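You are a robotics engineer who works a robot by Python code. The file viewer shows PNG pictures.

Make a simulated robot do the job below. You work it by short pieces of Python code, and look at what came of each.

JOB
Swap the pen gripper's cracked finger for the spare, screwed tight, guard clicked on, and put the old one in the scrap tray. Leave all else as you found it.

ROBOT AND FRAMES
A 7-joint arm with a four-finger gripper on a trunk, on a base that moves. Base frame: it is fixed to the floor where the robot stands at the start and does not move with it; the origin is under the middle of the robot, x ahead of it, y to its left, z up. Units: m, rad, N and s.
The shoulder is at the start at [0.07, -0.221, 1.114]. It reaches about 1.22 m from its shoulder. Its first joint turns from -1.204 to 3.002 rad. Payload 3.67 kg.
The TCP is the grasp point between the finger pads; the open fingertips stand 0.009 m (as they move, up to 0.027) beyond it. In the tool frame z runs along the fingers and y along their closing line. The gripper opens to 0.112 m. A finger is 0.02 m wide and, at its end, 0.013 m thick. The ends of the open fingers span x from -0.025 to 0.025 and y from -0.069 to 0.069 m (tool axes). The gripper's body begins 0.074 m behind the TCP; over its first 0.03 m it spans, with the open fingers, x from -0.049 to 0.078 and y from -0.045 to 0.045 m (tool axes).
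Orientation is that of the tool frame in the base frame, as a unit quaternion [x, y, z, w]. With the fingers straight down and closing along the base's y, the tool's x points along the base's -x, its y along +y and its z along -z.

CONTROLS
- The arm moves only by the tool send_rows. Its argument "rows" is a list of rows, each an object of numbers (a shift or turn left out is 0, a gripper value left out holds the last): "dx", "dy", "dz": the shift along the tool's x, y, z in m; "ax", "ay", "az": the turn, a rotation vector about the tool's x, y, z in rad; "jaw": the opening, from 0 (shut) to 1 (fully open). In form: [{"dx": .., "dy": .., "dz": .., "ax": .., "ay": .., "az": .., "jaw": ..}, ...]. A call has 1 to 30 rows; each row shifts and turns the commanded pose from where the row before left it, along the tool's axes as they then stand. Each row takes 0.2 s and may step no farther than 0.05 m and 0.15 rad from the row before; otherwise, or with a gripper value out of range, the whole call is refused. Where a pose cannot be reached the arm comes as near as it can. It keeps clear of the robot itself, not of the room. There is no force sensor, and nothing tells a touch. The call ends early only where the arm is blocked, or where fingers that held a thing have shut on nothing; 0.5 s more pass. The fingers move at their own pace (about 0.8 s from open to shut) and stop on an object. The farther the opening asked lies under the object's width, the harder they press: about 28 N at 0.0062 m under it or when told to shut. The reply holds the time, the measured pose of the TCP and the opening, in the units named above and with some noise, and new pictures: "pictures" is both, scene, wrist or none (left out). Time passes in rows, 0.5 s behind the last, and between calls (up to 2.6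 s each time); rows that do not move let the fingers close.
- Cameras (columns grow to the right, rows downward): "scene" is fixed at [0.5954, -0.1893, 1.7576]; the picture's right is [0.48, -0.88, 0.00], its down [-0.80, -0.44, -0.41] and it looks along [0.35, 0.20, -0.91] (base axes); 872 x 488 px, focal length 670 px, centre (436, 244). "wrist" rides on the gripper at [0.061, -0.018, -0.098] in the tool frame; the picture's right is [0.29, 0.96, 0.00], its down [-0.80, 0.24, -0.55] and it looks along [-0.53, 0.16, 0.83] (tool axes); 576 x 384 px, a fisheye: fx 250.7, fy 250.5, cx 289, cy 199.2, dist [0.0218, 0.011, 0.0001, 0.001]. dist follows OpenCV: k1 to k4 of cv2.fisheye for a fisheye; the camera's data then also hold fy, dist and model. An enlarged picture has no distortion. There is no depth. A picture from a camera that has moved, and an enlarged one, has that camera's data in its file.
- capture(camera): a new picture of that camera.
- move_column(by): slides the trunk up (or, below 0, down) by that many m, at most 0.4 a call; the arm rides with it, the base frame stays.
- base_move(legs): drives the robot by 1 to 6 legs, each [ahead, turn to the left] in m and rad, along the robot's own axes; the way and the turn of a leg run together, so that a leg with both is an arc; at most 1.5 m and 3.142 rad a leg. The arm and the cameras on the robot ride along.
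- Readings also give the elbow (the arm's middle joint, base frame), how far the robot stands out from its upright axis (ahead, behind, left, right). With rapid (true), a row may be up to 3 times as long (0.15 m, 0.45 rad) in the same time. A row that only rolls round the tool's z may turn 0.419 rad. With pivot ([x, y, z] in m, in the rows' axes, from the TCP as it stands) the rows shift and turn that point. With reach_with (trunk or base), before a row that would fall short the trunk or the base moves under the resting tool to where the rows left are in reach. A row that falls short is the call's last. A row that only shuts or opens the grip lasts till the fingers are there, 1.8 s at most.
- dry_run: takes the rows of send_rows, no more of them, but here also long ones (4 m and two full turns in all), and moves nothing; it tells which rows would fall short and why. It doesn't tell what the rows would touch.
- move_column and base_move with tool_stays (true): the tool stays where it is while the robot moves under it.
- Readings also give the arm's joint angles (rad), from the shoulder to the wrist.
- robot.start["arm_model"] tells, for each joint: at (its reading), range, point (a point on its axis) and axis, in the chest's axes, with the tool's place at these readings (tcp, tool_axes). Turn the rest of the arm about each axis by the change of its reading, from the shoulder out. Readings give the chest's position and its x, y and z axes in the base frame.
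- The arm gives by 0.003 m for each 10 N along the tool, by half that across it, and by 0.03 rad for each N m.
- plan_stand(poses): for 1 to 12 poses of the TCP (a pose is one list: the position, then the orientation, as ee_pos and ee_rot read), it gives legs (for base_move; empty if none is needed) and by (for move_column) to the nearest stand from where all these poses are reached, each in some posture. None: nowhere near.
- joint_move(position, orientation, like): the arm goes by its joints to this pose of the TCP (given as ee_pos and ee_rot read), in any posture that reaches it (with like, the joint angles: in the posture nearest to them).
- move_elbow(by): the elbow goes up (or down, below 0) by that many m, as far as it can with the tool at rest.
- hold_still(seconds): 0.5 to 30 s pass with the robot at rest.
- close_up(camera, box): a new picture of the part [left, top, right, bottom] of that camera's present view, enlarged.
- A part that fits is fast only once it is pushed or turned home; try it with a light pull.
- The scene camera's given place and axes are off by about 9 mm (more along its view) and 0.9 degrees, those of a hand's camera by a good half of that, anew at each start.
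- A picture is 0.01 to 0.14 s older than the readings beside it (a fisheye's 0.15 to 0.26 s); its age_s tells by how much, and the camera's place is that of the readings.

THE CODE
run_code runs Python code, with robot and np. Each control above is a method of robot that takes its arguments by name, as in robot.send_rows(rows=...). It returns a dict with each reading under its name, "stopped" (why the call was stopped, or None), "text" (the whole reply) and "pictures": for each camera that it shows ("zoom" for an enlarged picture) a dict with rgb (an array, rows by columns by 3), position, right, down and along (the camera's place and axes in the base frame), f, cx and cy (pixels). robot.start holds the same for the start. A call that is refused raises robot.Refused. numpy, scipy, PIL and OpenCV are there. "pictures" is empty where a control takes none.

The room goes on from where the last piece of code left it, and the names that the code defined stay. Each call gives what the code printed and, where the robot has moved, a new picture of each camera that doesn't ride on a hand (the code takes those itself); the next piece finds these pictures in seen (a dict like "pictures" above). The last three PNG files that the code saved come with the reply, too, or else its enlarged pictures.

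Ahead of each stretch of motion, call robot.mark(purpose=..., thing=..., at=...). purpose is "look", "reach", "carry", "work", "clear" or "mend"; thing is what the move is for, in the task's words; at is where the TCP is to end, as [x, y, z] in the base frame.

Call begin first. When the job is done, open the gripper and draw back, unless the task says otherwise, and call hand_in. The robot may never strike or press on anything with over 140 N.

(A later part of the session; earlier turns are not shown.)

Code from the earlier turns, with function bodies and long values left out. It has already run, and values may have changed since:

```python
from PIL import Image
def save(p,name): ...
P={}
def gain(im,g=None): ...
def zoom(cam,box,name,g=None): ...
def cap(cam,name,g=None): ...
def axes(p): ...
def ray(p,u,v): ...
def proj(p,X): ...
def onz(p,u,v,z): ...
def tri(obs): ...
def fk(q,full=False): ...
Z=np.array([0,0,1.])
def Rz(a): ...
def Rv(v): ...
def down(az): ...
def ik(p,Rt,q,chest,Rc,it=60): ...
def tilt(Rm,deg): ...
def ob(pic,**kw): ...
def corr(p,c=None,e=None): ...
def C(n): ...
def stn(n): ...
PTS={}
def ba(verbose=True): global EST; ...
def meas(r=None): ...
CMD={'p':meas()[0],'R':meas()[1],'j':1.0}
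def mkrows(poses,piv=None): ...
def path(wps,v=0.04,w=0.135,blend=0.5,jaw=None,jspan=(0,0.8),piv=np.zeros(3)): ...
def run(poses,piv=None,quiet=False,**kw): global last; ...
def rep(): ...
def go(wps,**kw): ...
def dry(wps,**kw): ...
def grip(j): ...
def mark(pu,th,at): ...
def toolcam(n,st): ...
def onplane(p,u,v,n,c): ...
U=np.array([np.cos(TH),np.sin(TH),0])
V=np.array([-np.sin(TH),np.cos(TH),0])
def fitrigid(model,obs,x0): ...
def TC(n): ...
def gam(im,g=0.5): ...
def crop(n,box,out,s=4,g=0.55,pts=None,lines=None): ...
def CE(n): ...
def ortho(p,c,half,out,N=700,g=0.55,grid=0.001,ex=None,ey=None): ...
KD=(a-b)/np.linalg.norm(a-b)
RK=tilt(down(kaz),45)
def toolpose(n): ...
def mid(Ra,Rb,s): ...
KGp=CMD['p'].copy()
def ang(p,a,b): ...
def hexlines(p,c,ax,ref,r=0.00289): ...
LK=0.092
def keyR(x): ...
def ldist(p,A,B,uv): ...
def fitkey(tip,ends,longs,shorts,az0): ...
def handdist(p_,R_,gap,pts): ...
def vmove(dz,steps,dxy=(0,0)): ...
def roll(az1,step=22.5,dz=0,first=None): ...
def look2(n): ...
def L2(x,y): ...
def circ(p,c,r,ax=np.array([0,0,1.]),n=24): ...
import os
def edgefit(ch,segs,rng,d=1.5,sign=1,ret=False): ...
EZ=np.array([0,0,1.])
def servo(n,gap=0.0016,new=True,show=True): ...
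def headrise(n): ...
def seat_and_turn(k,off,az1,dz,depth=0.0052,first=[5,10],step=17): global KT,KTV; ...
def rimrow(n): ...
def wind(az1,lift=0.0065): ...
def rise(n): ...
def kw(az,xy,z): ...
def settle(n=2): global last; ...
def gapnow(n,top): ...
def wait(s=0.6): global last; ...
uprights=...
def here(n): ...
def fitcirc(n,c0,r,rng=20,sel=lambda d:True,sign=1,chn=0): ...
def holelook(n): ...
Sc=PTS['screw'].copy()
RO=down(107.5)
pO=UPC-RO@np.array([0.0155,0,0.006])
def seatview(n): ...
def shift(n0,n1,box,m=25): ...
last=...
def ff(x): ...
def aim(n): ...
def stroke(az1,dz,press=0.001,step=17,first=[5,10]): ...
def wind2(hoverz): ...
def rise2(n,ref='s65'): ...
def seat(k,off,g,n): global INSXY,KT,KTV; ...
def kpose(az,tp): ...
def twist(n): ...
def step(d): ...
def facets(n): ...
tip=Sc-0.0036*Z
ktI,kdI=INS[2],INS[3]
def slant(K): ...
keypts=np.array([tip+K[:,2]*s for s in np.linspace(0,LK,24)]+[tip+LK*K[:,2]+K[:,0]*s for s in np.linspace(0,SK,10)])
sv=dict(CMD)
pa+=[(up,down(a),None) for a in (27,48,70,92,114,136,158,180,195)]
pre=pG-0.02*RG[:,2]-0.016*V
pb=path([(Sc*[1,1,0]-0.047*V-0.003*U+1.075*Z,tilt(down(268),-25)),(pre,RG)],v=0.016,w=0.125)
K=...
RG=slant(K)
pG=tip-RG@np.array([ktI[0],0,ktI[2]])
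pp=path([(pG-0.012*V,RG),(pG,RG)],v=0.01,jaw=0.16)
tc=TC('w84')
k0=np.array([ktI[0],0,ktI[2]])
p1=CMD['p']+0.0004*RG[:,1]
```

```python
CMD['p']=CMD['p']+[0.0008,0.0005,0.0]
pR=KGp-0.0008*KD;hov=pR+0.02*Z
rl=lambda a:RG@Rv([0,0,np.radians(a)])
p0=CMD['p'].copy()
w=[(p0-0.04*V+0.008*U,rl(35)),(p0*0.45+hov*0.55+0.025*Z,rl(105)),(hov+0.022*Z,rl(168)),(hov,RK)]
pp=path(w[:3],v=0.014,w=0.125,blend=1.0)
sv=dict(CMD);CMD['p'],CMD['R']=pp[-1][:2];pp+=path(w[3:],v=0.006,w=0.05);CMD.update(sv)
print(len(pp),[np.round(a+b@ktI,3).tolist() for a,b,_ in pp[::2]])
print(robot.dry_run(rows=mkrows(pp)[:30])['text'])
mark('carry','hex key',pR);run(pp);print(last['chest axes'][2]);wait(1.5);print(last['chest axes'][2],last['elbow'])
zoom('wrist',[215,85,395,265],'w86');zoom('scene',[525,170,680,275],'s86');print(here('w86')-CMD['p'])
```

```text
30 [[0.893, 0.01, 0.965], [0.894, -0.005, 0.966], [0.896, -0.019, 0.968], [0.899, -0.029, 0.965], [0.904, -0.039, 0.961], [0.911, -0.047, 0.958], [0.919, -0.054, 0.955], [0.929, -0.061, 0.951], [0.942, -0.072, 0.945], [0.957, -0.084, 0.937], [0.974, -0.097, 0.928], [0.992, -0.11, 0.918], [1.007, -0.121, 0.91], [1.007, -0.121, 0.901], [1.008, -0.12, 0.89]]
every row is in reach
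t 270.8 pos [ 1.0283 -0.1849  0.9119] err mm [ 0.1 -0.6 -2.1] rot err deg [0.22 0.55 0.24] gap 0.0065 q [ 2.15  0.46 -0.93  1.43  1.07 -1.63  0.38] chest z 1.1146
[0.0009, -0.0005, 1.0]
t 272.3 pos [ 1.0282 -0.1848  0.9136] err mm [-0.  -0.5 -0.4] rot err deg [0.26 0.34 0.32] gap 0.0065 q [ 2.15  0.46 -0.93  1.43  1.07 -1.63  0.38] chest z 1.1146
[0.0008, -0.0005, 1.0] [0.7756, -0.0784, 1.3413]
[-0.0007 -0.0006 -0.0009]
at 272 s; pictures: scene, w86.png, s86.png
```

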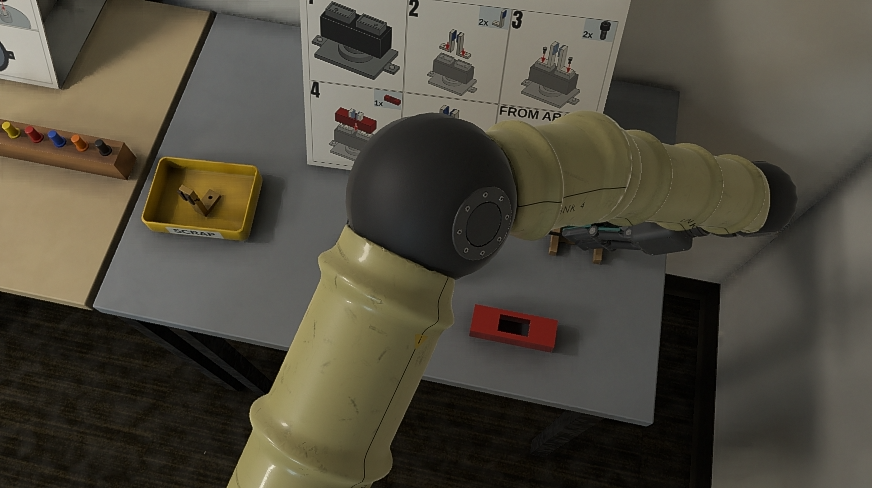

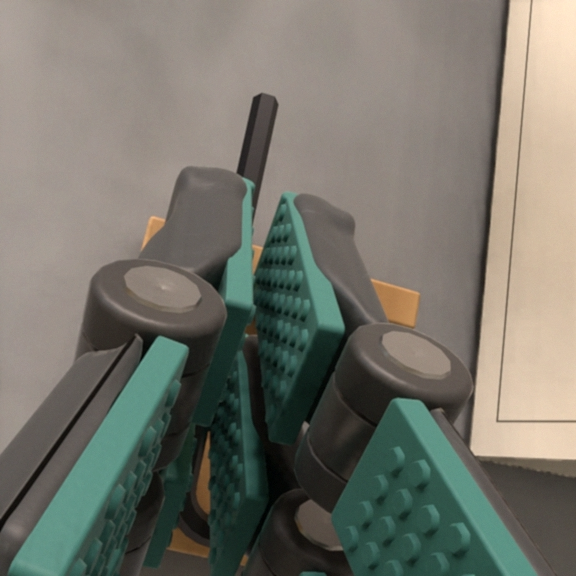

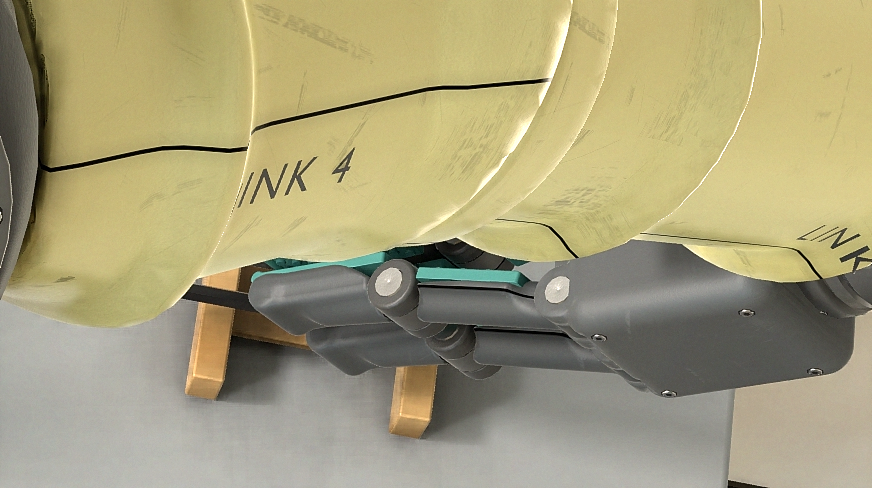

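```python
mark('carry','hex key',pR)
go([(CMD['p']-0.0185*Z+0.0004*U,None)],v=0.004);wait(0.6);print(last['chest axes'][2],here('w86'))
zoom('wrist',[215,85,395,265],'w87');print(here('w87'),KGp)
Image.fromarray(np.hstack([gain(P[n]['rgb']) for n in ('w10','w87')])).save('a.png');os.remove('w87.png')
```

```text
t 273.7 pos [ 1.0281 -0.1847  0.8944] err mm [-0.5 -0.6 -1.1] rot err deg [0.07 0.34 0.25] gap 0.0065 q [ 2.13  0.47 -0.91  1.42  1.07 -1.61  0.37] chest z 1.1147
t 274.3 pos [ 1.0279 -0.1847  0.8944] err mm [-0.7 -0.6 -1.1] rot err deg [0.19 0.25 0.3 ] gap 0.0065 q [ 2.13  0.47 -0.91  1.42  1.07 -1.61  0.37] chest z 1.1147
[0.0005, -0.0004, 1.0] [ 1.0274 -0.1848  0.9035]
[ 1.0276 -0.1843  0.8944] [ 1.028  -0.1835  0.894 ]
at 274 s; pictures: scene, a.png
```

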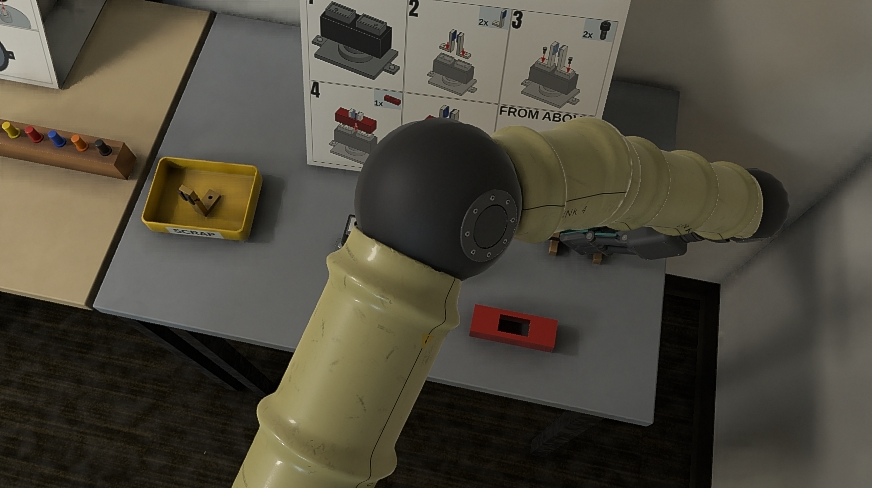

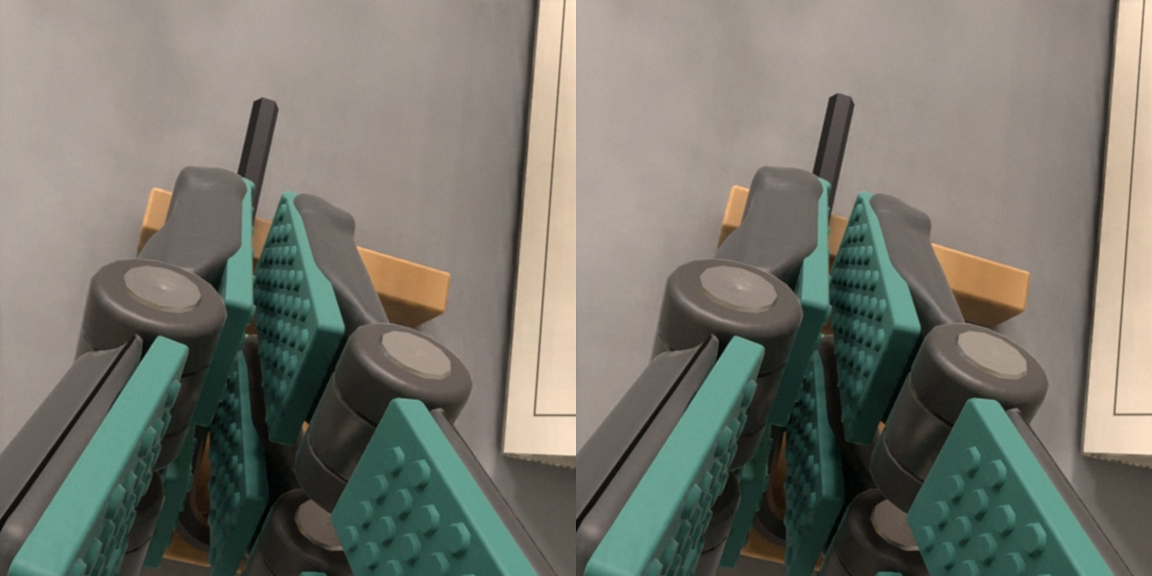

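```python
mark('clear','hex key',CMD['p']+0.04*Z)
grip(0.17)
go([(CMD['p']+0.03*Z,None)],v=0.012)
zoom('wrist',[225,115,375,265],'w88')
CMD['p']=CMD['p']+[-0.0006,-0.0005,-0.001];CMD['R']=Rv(np.radians([0.1,0.2,0.15]))@CMD['R']
pO2=pO+0.0011*U
w=[(CMD['p']*0.6+pO2*0.4+0.06*Z,tilt(RO,22)),(pO2+0.04*Z-0.012*V,RO),(pO2+0.025*Z,RO),(pO2,RO)]
pp=path(w,v=0.024,blend=0.5,jaw=0.29,jspan=(0.2,0.6));print(min(handdist(a,b,0.032,uprights) for a,b,_ in pp))
mark('reach','spare finger',pO2);run(pp);wait(0.5)
zoom('wrist',[205,80,405,300],'w89');zoom('scene',[510,190,640,280],'s89k');print(here('w89')-pO2)
```

```text
t 275.1 pos [ 1.0272 -0.1849  0.8931] err mm [-1.4 -0.8 -2.4] rot err deg [0.08 0.28 0.4 ] gap 0.0185 q [ 2.13  0.47 -0.91  1.42  1.07 -1.61  0.37] chest z 1.1146
t 276.4 pos [ 1.0284 -0.1854  0.9249] err mm [-0.2 -1.3 -0.6] rot err deg [0.08 0.28 0.4 ] gap 0.0185 q [ 2.17  0.45 -0.94  1.43  1.06 -1.64  0.39] chest z 1.1142
0.005430670481078145
t 281.2 pos [0.8915 0.0246 1.0119] err mm [ 0.6  0.4 -0.3] rot err deg [-0.09  0.07 -0.09] gap 0.0312 q [ 2.57 -0.14 -0.64  1.99  0.6  -0.84  0.96] chest z 1.1157
t 281.7 pos [0.8913 0.0244 1.0116] err mm [ 0.4  0.2 -0.6] rot err deg [-0.09  0.07 -0.09] gap 0.0312 q [ 2.57 -0.14 -0.64  1.99  0.6  -0.84  0.96] chest z 1.1157
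[ 0.0004  0.0006 -0.0005]
at 282 s; pictures: scene, w88.png, w89.png, s89k.png
```

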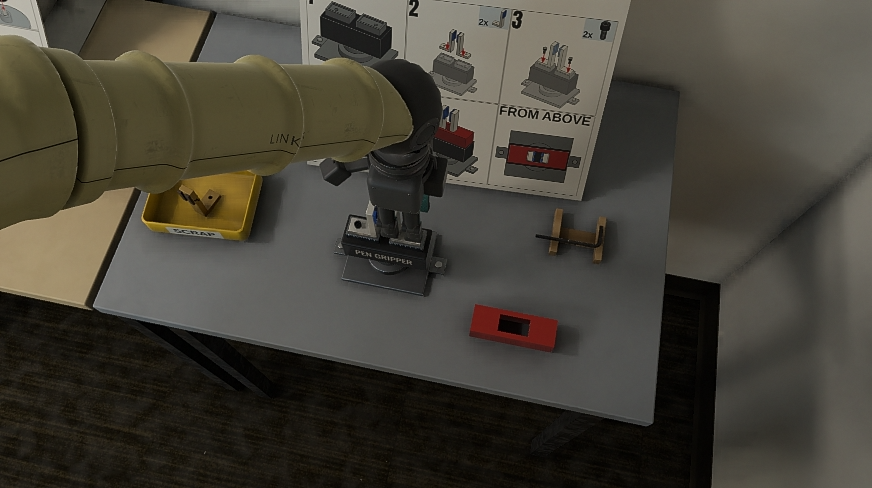

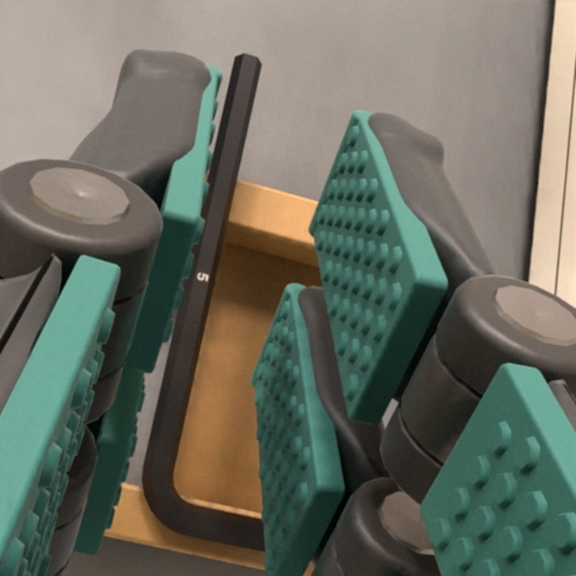

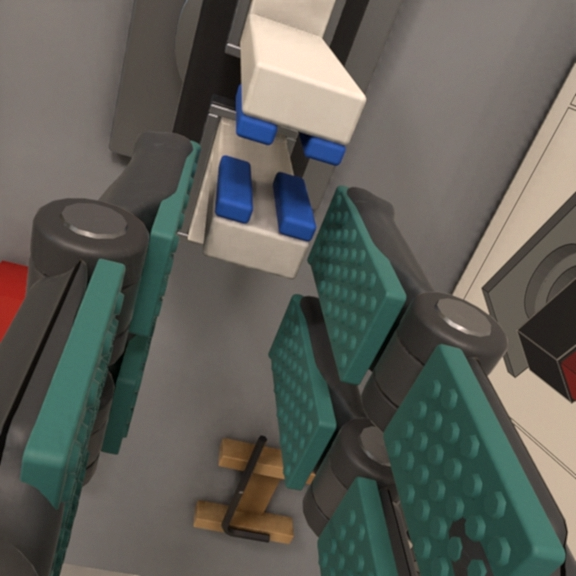

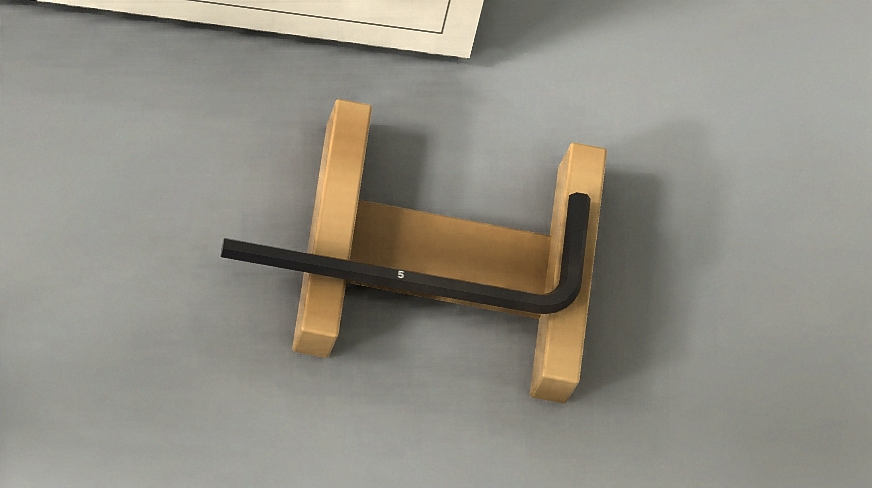

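```python
cs=np.array([onplane(TC('w89'),*uv,EZ,0.0045) for uv in [(205,254),(294,278)]]);print(cs)
p1=CMD['p']+RO@np.array([0,cs[:,1].mean(),0])
mark('reach','spare finger',p1);run([(p1,RO,0.22),(p1,RO,0.08)]);wait(0.5);zoom('scene',[372,195,454,265],'s90');zoom('wrist',[205,80,405,300],'w90');print(here('w90'))
mark('work','spare finger',p1+0.0035*Z);run([(p1+0.0018*Z,RO,None),(p1+0.0035*Z,RO,None)]);wait(0.5);zoom('scene',[372,195,454,265],'s91');zoom('wrist',[205,80,405,300],'w91');print(here('w91'))
print(shift('w90','w91',(235,40,365,150)))
Image.fromarray(np.vstack([gain(P[n]['rgb'][230:410,240:560]) for n in ('s90','s91')])).resize((960,1080),Image.BICUBIC).save('a.png')
```

```text
[[ 0.0113 -0.0101  0.0045]
 [ 0.0111  0.0087  0.0045]]
t 282.7 pos [0.8905 0.0249 1.012 ] err mm [ 0.2  0.9 -0.2] rot err deg [-0.12  0.23 -0.  ] gap 0.02 q [ 2.57 -0.14 -0.64  1.99  0.6  -0.84  0.95] chest z 1.1157
t 283.2 pos [0.8905 0.0249 1.012 ] err mm [ 0.2  0.9 -0.2] rot err deg [-0.12  0.23 -0.  ] gap 0.02 q [ 2.57 -0.14 -0.64  1.99  0.6  -0.84  0.95] chest z 1.1157
[0.8906 0.0246 1.0113]
t 283.8 pos [0.8905 0.0249 1.012 ] err mm [ 0.2  0.9 -3.7] rot err deg [-0.12  0.23 -0.  ] gap 0.02 q [ 2.57 -0.14 -0.64  1.99  0.6  -0.84  0.96] chest z 1.1146
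t 284.3 pos [0.8905 0.0249 1.0121] err mm [ 0.2  0.9 -3.6] rot err deg [-0.18  0.14 -0.  ] gap 0.02 q [ 2.57 -0.14 -0.64  1.99  0.6  -0.84  0.96] chest z 1.1147
[0.8904 0.025  1.0116]
(array([-0.0494, -0.0583]), np.float32(0.99908924))
at 284 s; pictures: scene, s91.png, w91.png, a.png
```

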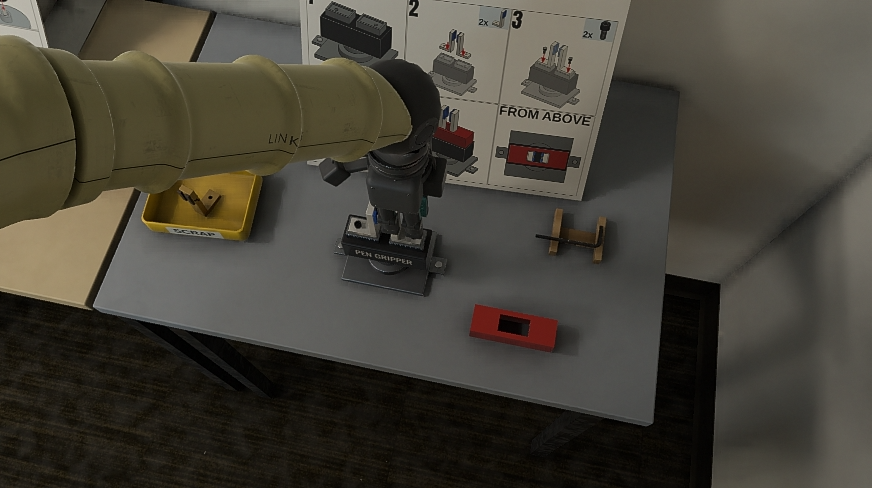

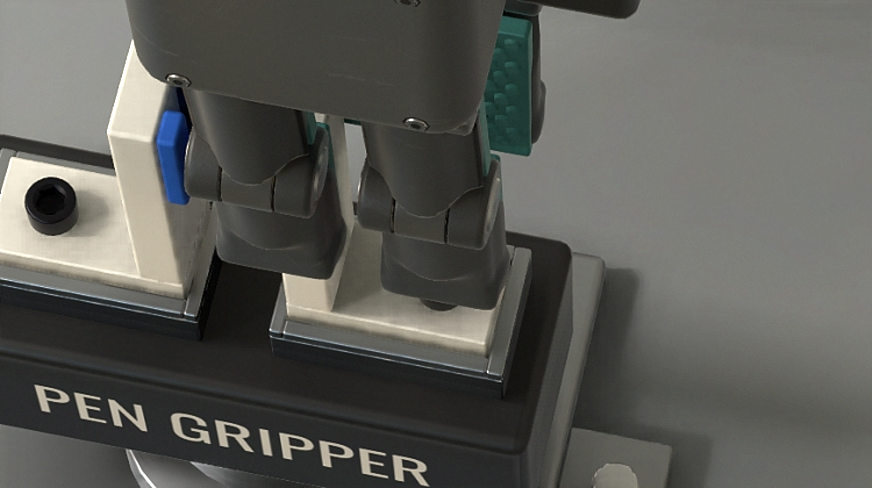

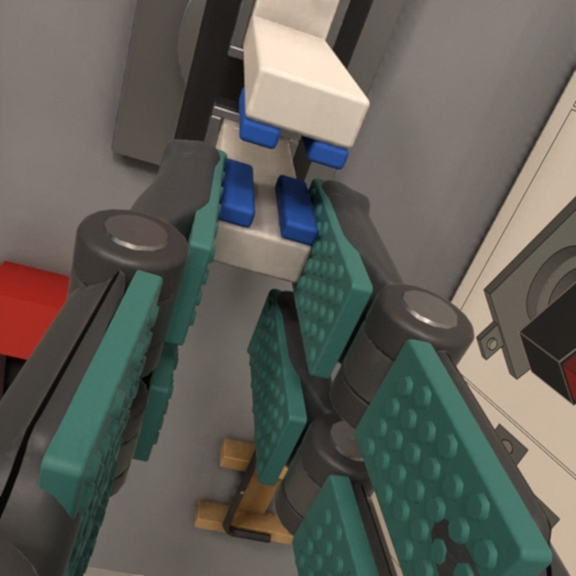

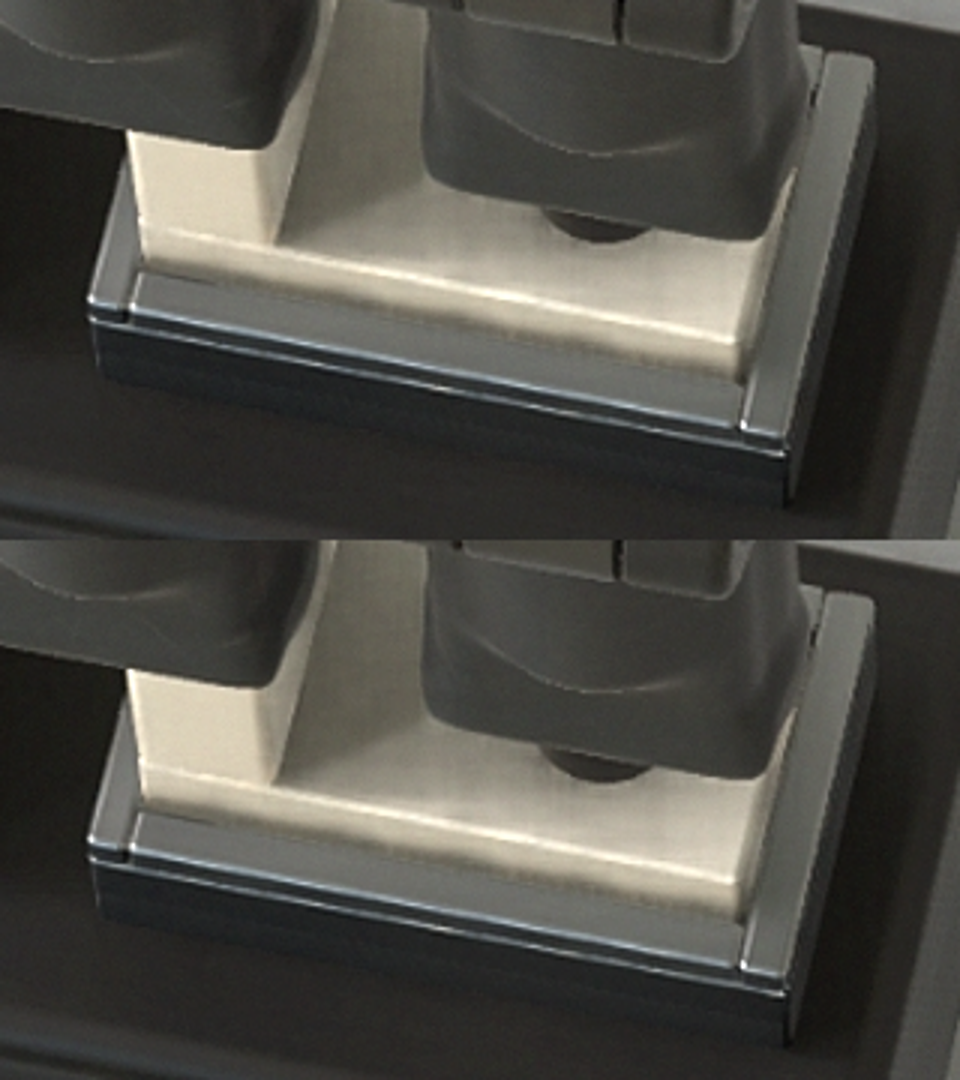

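```python
g=np.array([PTS[k] for k in ['pFL','pFR','pBR','pBL']]);gaz=np.degrees(np.arctan2(*(g[0]-g[1]+g[3]-g[2])[[1,0]]));print(g.mean(0),gaz)
g0=np.array([PTS[k] for k in ['gFL','gFR','gBR','gBL']]);print(g0.mean(0),np.degrees(np.arctan2(*(g0[0]-g0[1]+g0[3]-g0[2])[[1,0]])),Sc+0.038*V)
mark('clear','spare finger',p1+0.03*Z)
run([(p1,RO,None),(p1,RO,0.3)])
pg=g.mean(0)+0.011*Z;RGd=down(gaz)
w=[(p1-0.035*V+0.012*Z,RO),(pg+0.075*Z,RGd),(pg,RGd)]
pp=path(w,v=0.025,blend=0.5,jaw=0.5,jspan=(0.2,0.6));print(min(handdist(a,b,0.033,uprights) for a,b,_ in pp))
mark('reach','guard',pg);run(pp);wait(0.5)
zoom('wrist',[170,10,430,290],'w92');print(here('w92')-pg)
```

```text
[ 0.8669 -0.1522  0.8799] 107.26332650350946
[0.8812 0.0524 0.9546] 107.44187130932424 [0.8809 0.0523 0.949 ]
t 285.1 pos [0.8916 0.0244 1.012 ] err mm [ 1.3  0.4 -0.2] rot err deg [ 0.12 -0.23  0.07] gap 0.033 q [ 2.57 -0.14 -0.64  1.99  0.6  -0.83  0.95] chest z 1.1148
0.0067157829694732395
t 288.0 pos [ 0.8665 -0.1515  0.8921] err mm [-0.4  0.7  1.2] rot err deg [0.16 0.02 0.14] gap 0.0562 q [ 2.54  0.2  -0.74  2.1   0.56 -0.53  0.68] chest z 1.113
t 288.5 pos [ 0.8665 -0.1514  0.8922] err mm [-0.4  0.8  1.3] rot err deg [0.16 0.02 0.14] gap 0.0562 q [ 2.54  0.2  -0.74  2.1   0.56 -0.53  0.68] chest z 1.1129
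[-0.      0.0009  0.0012]
at 288 s; pictures: scene, w92.png
```

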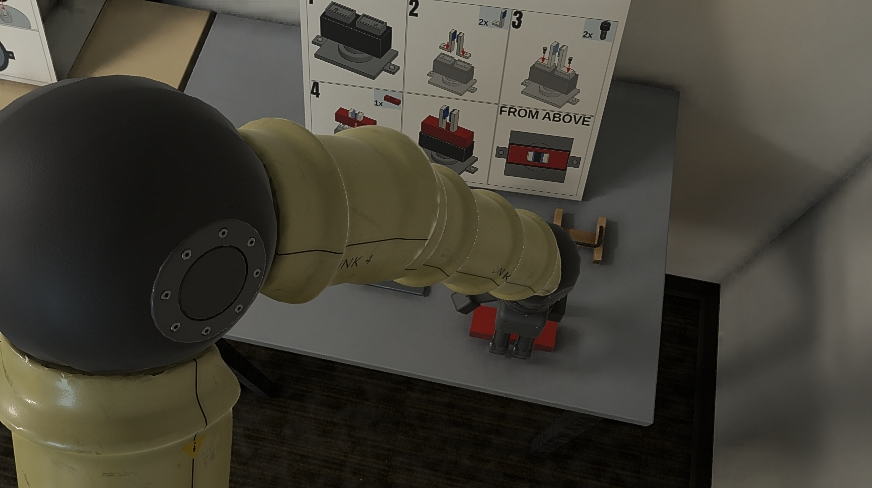

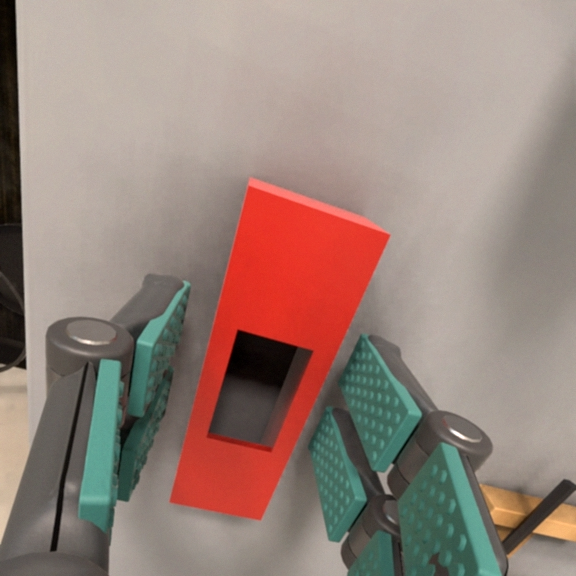

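```python
mark('reach','guard',CMD['p']);grip(0.25);wait(0.5);zoom('wrist',[170,10,430,290],'w93');ZG=here('w93')[2]-0.8799;print(ZG)
CMD['p']=CMD['p']+[0,0.0007,0.0008]
G0=np.array([0.8811,0.0524,0.9546]);RGn=down(107.45)
hv=G0+0.108*Z
w=[(CMD['p']+0.08*Z+0.01*V,RGn),(hv-0.11*V-0.035*U+0.008*Z,RGn),(hv+0.008*Z,RGn)]
pp=path(w,v=0.028,blend=0.6)+[(hv+0.002*Z,RGn,None),(hv-0.002*Z,RGn,None)]
print([np.round([(a-G0)@U,(a-G0)@V,a[2]-0.0415],3).tolist() for a,_,_ in pp])
mark('carry','guard',hv);run(pp);wait(0.8)
zoom('wrist',[170,10,430,290],'w94');zoom('scene',[320,170,465,305],'s94');print(here('w94')-CMD['p'])
```

```text
t 289.0 pos [ 0.8669 -0.1517  0.8917] err mm [0.  0.5 0.8] rot err deg [ 0.16  0.02 -0.18] gap 0.0379 q [ 2.53  0.2  -0.74  2.1   0.56 -0.53  0.68] chest z 1.1129
t 289.5 pos [ 0.8669 -0.1516  0.8917] err mm [0.  0.6 0.8] rot err deg [ 0.16  0.02 -0.18] gap 0.0379 q [ 2.53  0.2  -0.74  2.1   0.56 -0.53  0.68] chest z 1.1129
0.012203206041661585
[[-0.075, -0.188, 0.866], [-0.075, -0.185, 0.893], [-0.074, -0.18, 0.919], [-0.069, -0.171, 0.942], [-0.062, -0.157, 0.963], [-0.053, -0.142, 0.984], [-0.045, -0.127, 1.004], [-0.037, -0.111, 1.022], [-0.028, -0.089, 1.029], [-0.02, -0.064, 1.029], [-0.012, -0.038, 1.029], [-0.004, -0.013, 1.029], [-0.0, -0.0, 1.029], [0.0, 0.0, 1.023], [0.0, 0.0, 1.019]]
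t 292.9 pos [0.881  0.0533 1.0592] err mm [-0.1  0.9 -1.4] rot err deg [ 0.21 -0.3   0.12] gap 0.0379 q [ 2.61 -0.22 -0.65  1.97  0.61 -0.93  0.99] chest z 1.1149
t 293.7 pos [0.8808 0.0531 1.0593] err mm [-0.3  0.7 -1.3] rot err deg [ 0.21 -0.3   0.12] gap 0.0379 q [ 2.61 -0.22 -0.65  1.97  0.61 -0.93  0.99] chest z 1.1149
[-0.001  -0.0002 -0.0018]
at 294 s; pictures: scene, w93.png, w94.png, s94.png
```

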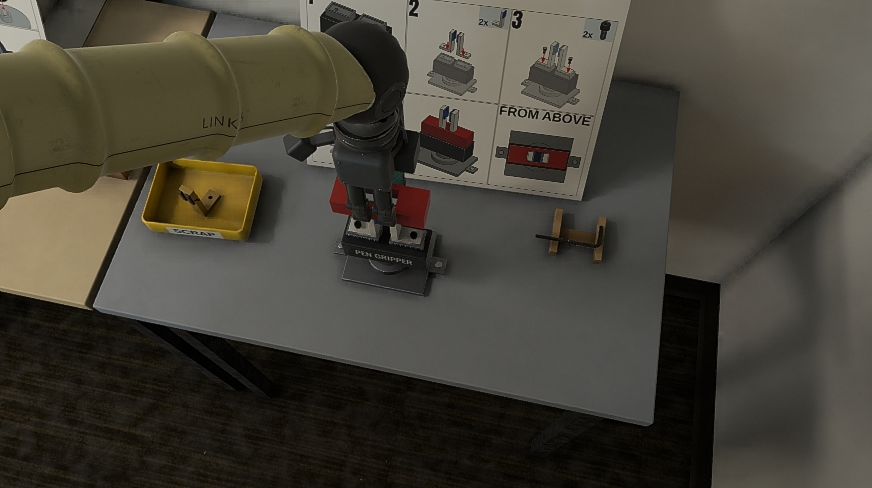

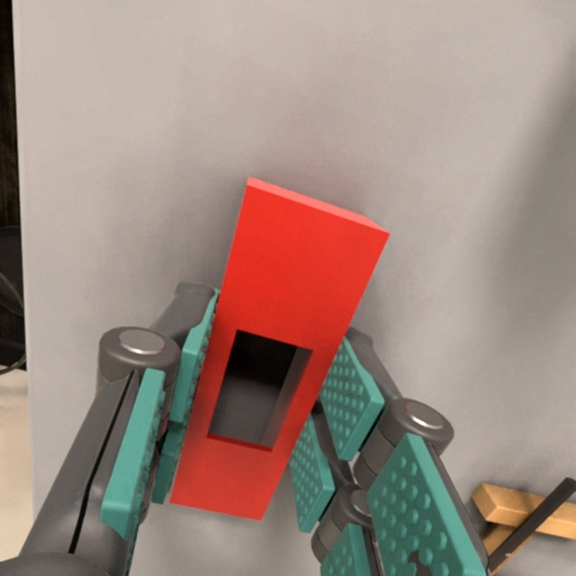

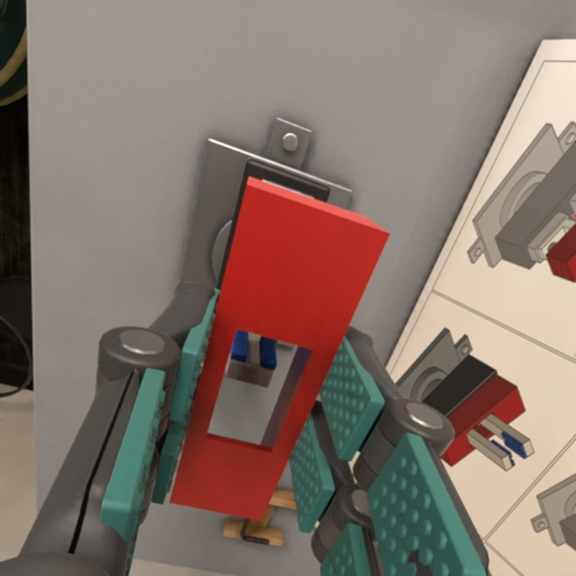

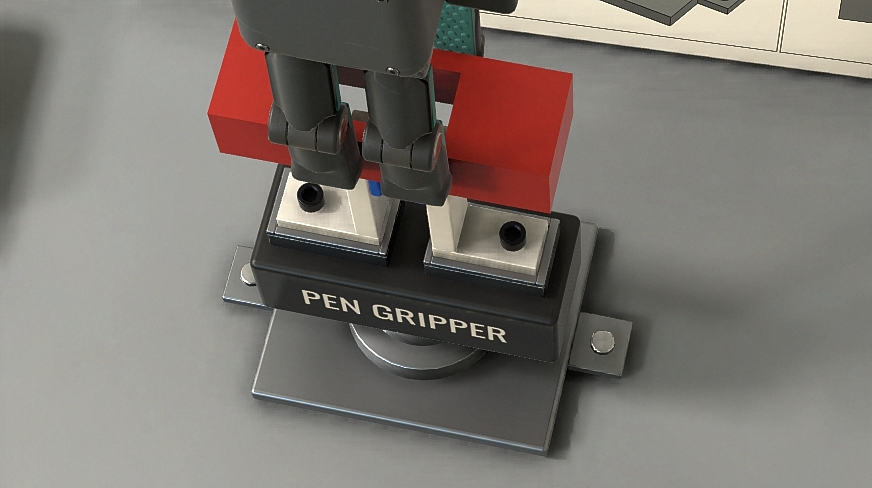

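```python
def gpos(n,uvs,z):
    c=np.array([onz(C(n),*uv,z) for uv in uvs]);m=(c[0]+c[2])/2
    print(n,'u,v mm',round((m-G0)@U*1e3,2),round((m-G0)@V*1e3,2),'az',round(np.degrees(np.arctan2(*(c[0]-c[1])[[1,0]])),2),'len',round(np.linalg.norm(c[0]-c[1])*1e3,1))
gpos('s0grip',[(211,179),(573,247),(598,137)],0.9546)
gpos('s5',[(230,165),(557,226),(577,127)],1.0225-0.0185)
gpos('s94',[(208,113),(551,177),(573,73)],1.059-ZG)
tc=TC('w94');c=np.array([onplane(tc,*uv,EZ,ZG) for uv in [(247,186),(389,234),(261,520),(170,502)]]);print(c,c.mean(0));GH=c.mean(0)
t_,R_=toolpose('w94');m=here('w94')+mid(R_,meas()[1],.5)@GH;print((m-G0)@U,(m-G0)@V)
print([onplane(tc,*uv,EZ,1.059-1.0068) for uv in [(226,376),(268,386)]])
print([np.round([(PTS[k]-g.mean(0))@U,(PTS[k]-g.mean(0))@V],4) for k in ['hFL','hBL','hBR','hFR']])
```

```text
s0grip u,v mm -0.1 -0.01 az 107.53 len 114.0
s5 u,v mm 0.76 -1.26 az 107.5 len 114.6
s94 u,v mm -0.92 -0.35 az 107.4 len 114.5
[[ 0.0559 -0.0189  0.0122]
 [ 0.056   0.0188  0.0122]
 [-0.0577  0.0191  0.0122]
 [-0.0577 -0.0186  0.0122]] [-0.0009  0.0001  0.0122]
-0.0007992376154775566 -0.0007627883172076841
[array([-0.0186, -0.0082,  0.0522]), array([-0.0182,  0.0106,  0.0522])]
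[array([-0.0117,  0.021 ]), array([0.0119, 0.0207]), array([ 0.0119, -0.0209]), array([-0.0119, -0.021 ])]
at 294 s; pictures: none, as the robot has not moved
```

```python
CMD['p']=CMD['p']+[0,0,-0.0015]
ZS=0.9546+ZG;p0=CMD['p']+0.0008*U+0.0005*V
mark('carry','guard',[p0[0],p0[1],ZS])
run([(np.r_[p0[:2],z],RGn,None) for z in (1.053,1.043,1.032,1.021,1.009,0.997,0.989,0.986)]);wait(0.5)
zoom('scene',[320,190,465,305],'s95');zoom('wrist',[170,10,430,290],'w95');print(here('w95'))
```

```text
t 295.5 pos [0.882  0.0519 0.9873] err mm [ 0.3 -1.2  1.3] rot err deg [ 0.18 -0.14  0.12] gap 0.0379 q [ 2.54 -0.17 -0.6   2.01  0.66 -0.8   0.96] chest z 1.1149
t 296.0 pos [0.8824 0.0519 0.987 ] err mm [ 0.7 -1.2  1. ] rot err deg [ 0.21 -0.3   0.12] gap 0.0379 q [ 2.54 -0.17 -0.6   2.01  0.66 -0.8   0.96] chest z 1.1149
[0.8819 0.0526 0.9864]
at 296 s; pictures: scene, s95.png, w95.png
```

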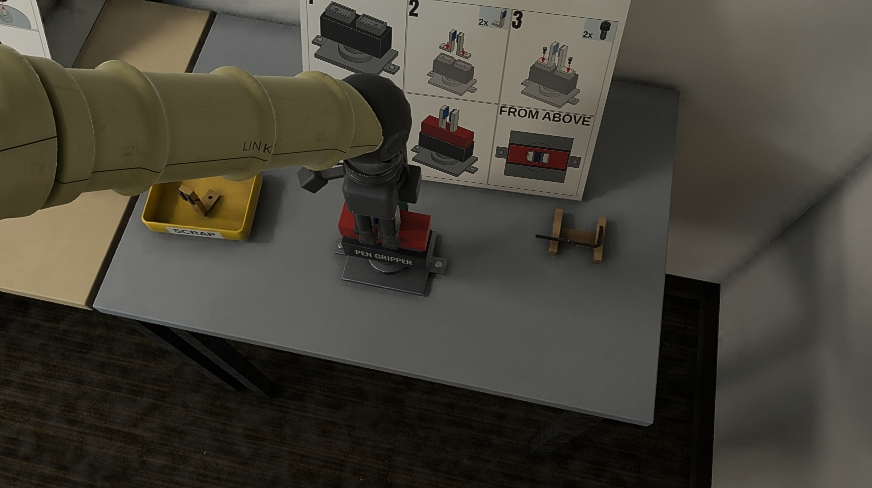

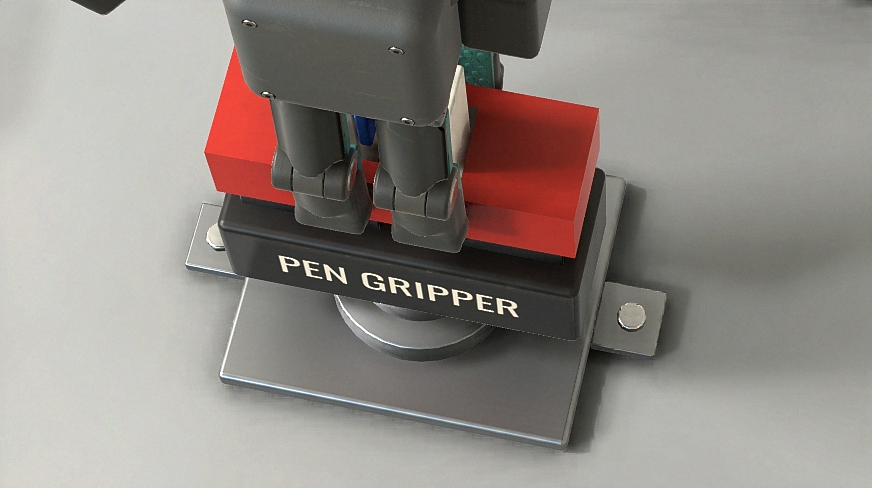

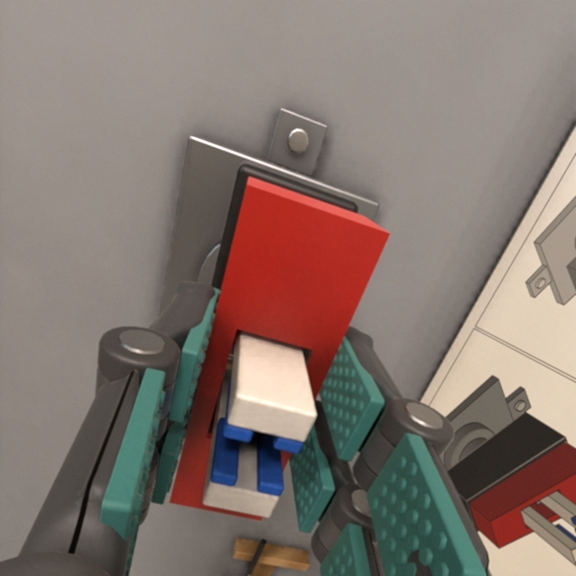

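```python
gpos('s95',[(204,152),(573,220),(599,108)],0.9864-ZG)
c=np.array([onz(C('s95'),*uv,0.9864-ZG) for uv in [(204,152),(599,108)]]).mean(0);e=(G0-c)*[1,1,0];print(e);assert np.linalg.norm(e)<0.0025
p0=CMD['p']+0.8*e
mark('carry','guard',[p0[0],p0[1],ZS])
run([(np.r_[p0[:2],z],RGn,None) for z in (0.982,0.977,0.9725,0.969,0.9662)]);wait(0.5)
zoom('scene',[320,190,465,305],'s96');zoom('wrist',[170,10,430,290],'w96');print(here('w96'),ZS)
```

```text
s95 u,v mm 0.39 -0.33 az 107.7 len 113.7
[-0.0005  0.0002 -0.    ]
t 297.4 pos [0.8816 0.0538 0.9672] err mm [0.3 0.5 1. ] rot err deg [ 0.18 -0.14 -0.04] gap 0.0379 q [ 2.52 -0.15 -0.59  2.01  0.67 -0.76  0.95] chest z 1.1149
t 297.9 pos [0.8816 0.0532 0.9667] err mm [ 0.3 -0.1  0.5] rot err deg [ 0.16  0.02 -0.04] gap 0.0379 q [ 2.52 -0.15 -0.59  2.01  0.67 -0.76  0.95] chest z 1.1149
[0.8815 0.053  0.9669] 0.9668032060416616
at 298 s; pictures: scene, s96.png, w96.png
```

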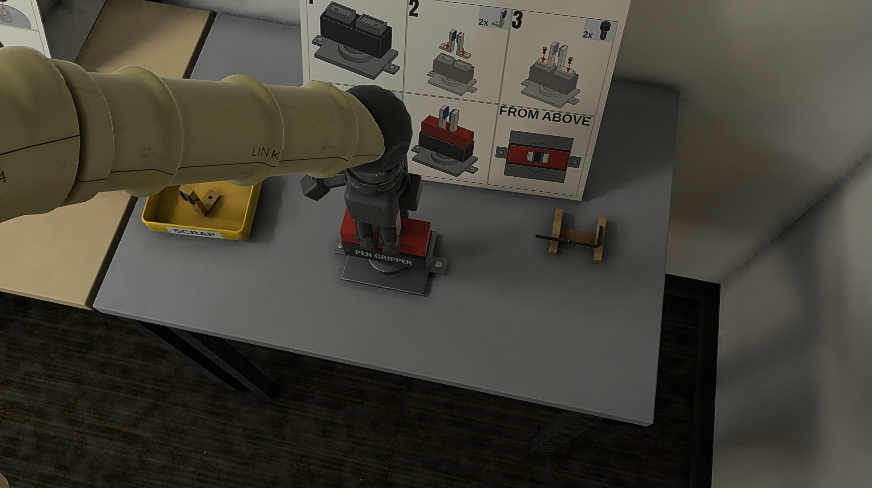

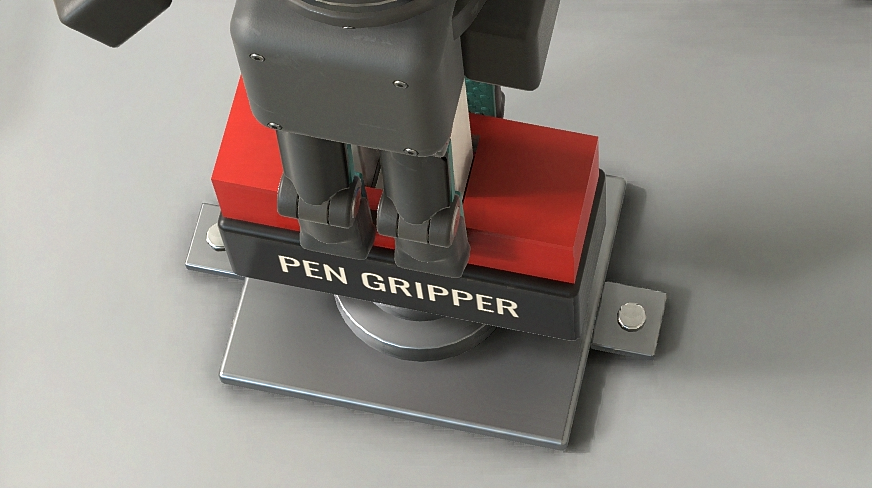

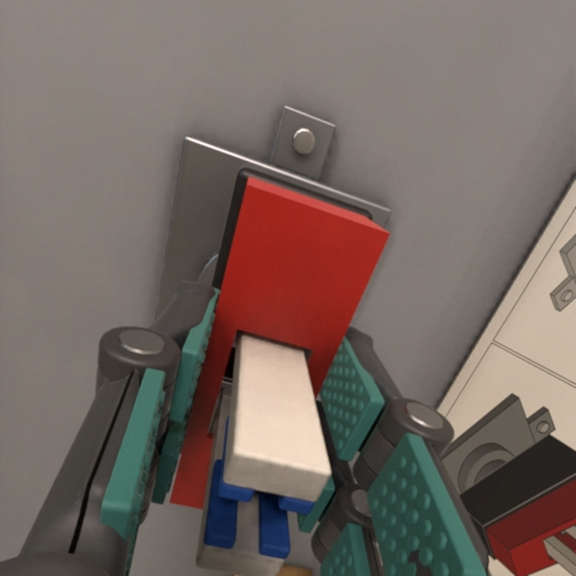

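```python
def gsh(n): return [np.round(shift('s0grip',n,b,8)[0],2) for b in [(580,128,603,150),(560,240,580,287),(205,168,228,195)]]
print(gsh('s96'))
mark('work','guard',[p0[0],p0[1],ZS])
run([(np.r_[p0[:2],z],RGn,None) for z in (0.963,0.960,0.957)]);wait(0.5)
zoom('scene',[320,190,465,305],'s97');zoom('wrist',[170,10,430,290],'w97');print(here('w97'),gsh('s97'),last['chest axes'][2])
```

```text
[array([-0.32, -0.76]), array([ 0.74, -0.69]), array([0.04, 0.77])]
t 298.6 pos [0.8815 0.0532 0.9666] err mm [ 0.2 -0.1  9.6] rot err deg [ 0.12 -0.23 -0.04] gap 0.0379 q [ 2.51 -0.15 -0.59  2.01  0.67 -0.76  0.95] chest z 1.1154
t 299.1 pos [0.8815 0.0532 0.9666] err mm [ 0.2 -0.1  9.6] rot err deg [ 0.12 -0.23 -0.04] gap 0.0379 q [ 2.51 -0.15 -0.59  2.01  0.67 -0.76  0.95] chest z 1.1151
[0.8813 0.0532 0.9665] [array([-0.33, -0.76]), array([ 0.74, -0.68]), array([0.02, 0.79])] [-0.0011, -0.0004, 1.0]
at 299 s; pictures: scene, s97.png, w97.png
```

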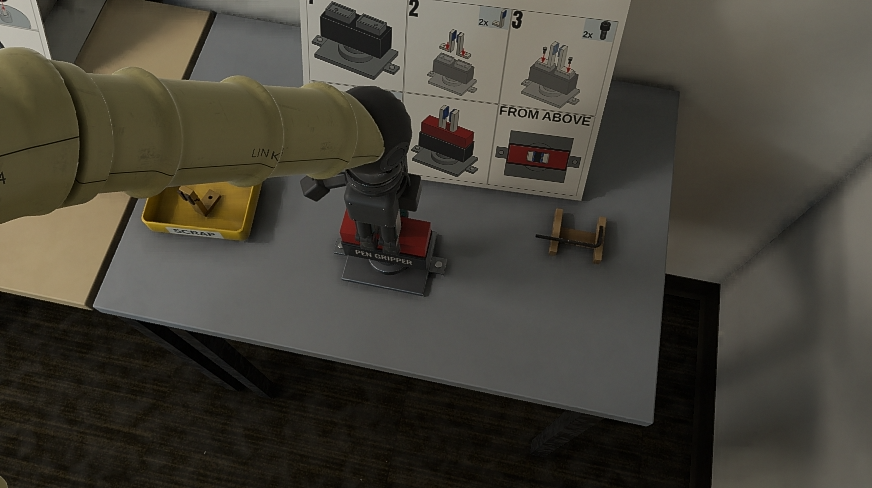

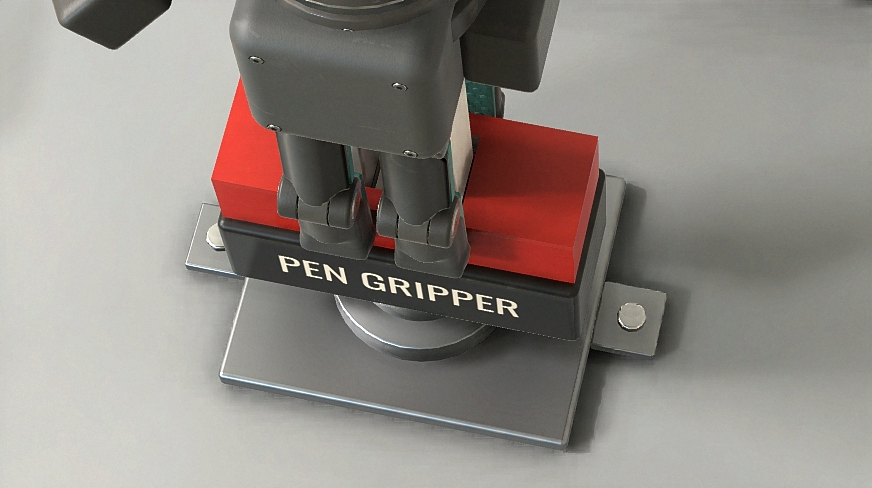

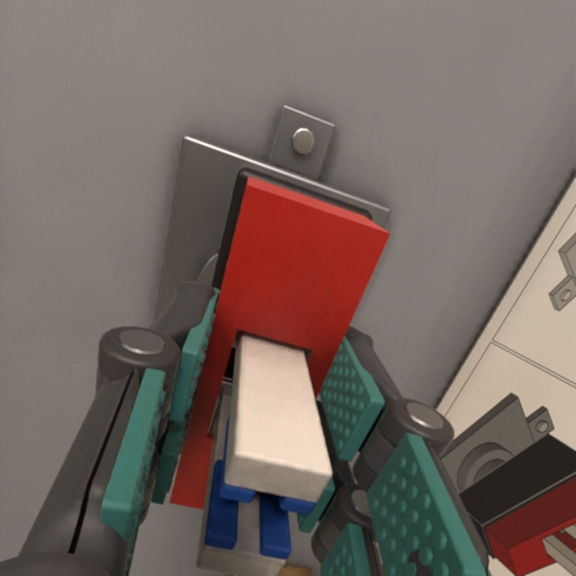

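```python
mark('work','guard',[p0[0],p0[1],0.9705])
run([(np.r_[p0[:2],z],RGn,None) for z in (0.962,0.9665,0.9688,0.9705)]);wait(0.5)
zoom('scene',[320,190,465,305],'s98');zoom('wrist',[170,10,430,290],'w98');print(here('w98'),gsh('s98'),last['chest axes'][2])
```

```text
t 300.4 pos [0.8823 0.053  0.9704] err mm [ 1.  -0.3 -0.1] rot err deg [ 0.12 -0.23  0.12] gap 0.0379 q [ 2.52 -0.16 -0.59  2.01  0.66 -0.77  0.95] chest z 1.114
t 300.9 pos [0.8822 0.0529 0.9703] err mm [ 0.9 -0.4 -0.2] rot err deg [ 0.12 -0.23  0.12] gap 0.0379 q [ 2.52 -0.16 -0.59  2.01  0.66 -0.77  0.95] chest z 1.114
[0.8816 0.0529 0.9705] [array([-1.85, -7.05]), array([-0.81, -5.9 ]), array([-3.17, -4.66])] [0.0004, -0.0002, 1.0]
at 301 s; pictures: scene, s98.png, w98.png
```

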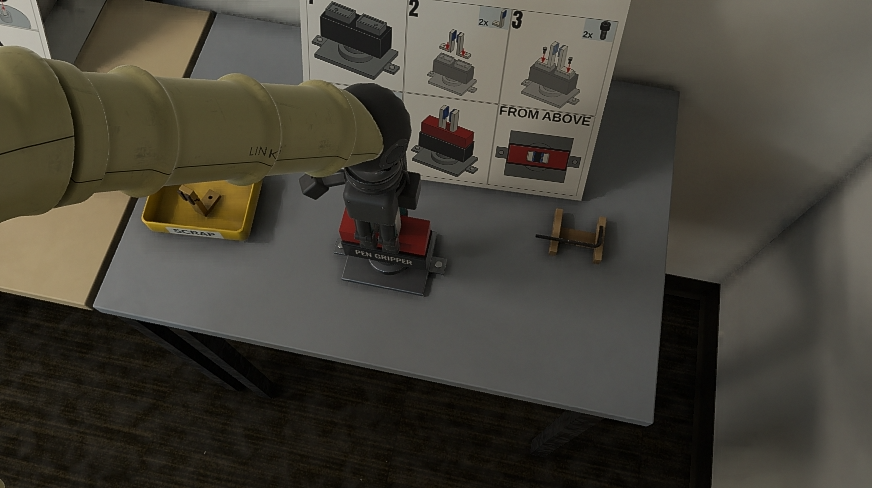

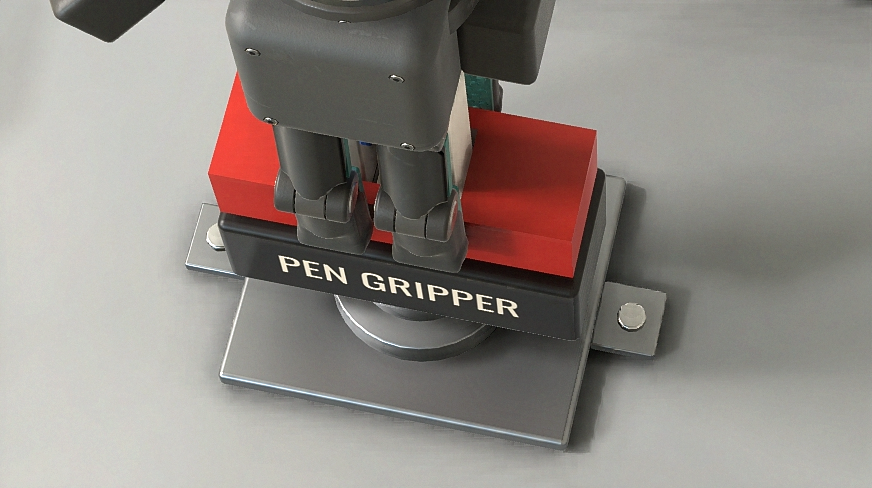

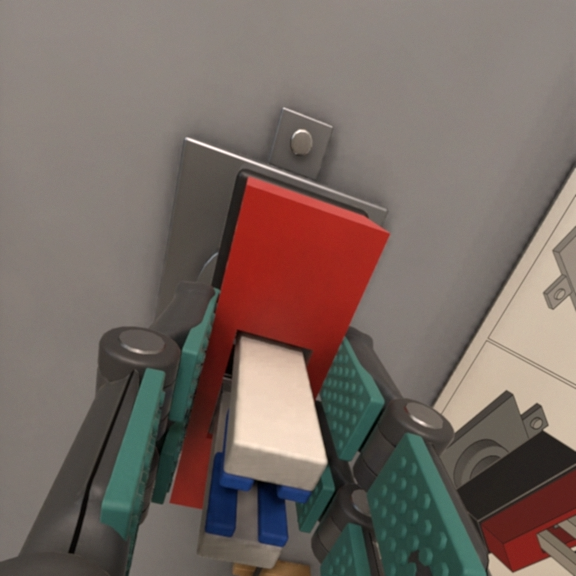

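```python
RGn=down(107.45-0.22)
mark('mend','guard',[p0[0],p0[1],ZS])
run([(np.r_[p0[:2],z],RGn,None) for z in (0.978,0.987,0.990,0.986,0.979,0.973,0.969,0.966,0.962,0.958,0.954)]);wait(0.8)
zoom('scene',[320,190,465,305],'s99');zoom('wrist',[170,10,430,290],'w99');print(here('w99'),gsh('s99'),last['chest axes'][2])
```

```text
t 303.6 pos [0.8813 0.0534 0.9651] err mm [-0.   0.1 11.1] rot err deg [ 0.05 -0.32 -0.24] gap 0.0379 q [ 2.51 -0.16 -0.59  2.01  0.68 -0.76  0.95] chest z 1.1144
t 304.4 pos [0.8801 0.0528 0.965 ] err mm [-1.2 -0.5 11. ] rot err deg [ 0.05 -0.32 -0.24] gap 0.0379 q [ 2.51 -0.16 -0.59  2.01  0.68 -0.76  0.95] chest z 1.1143
[0.8802 0.0532 0.9652] [array([0.03, 0.63]), array([0.01, 0.67]), array([ 0.01, -0.45])] [-0.0015, -0.0003, 1.0]
at 304 s; pictures: scene, s99.png, w99.png
```

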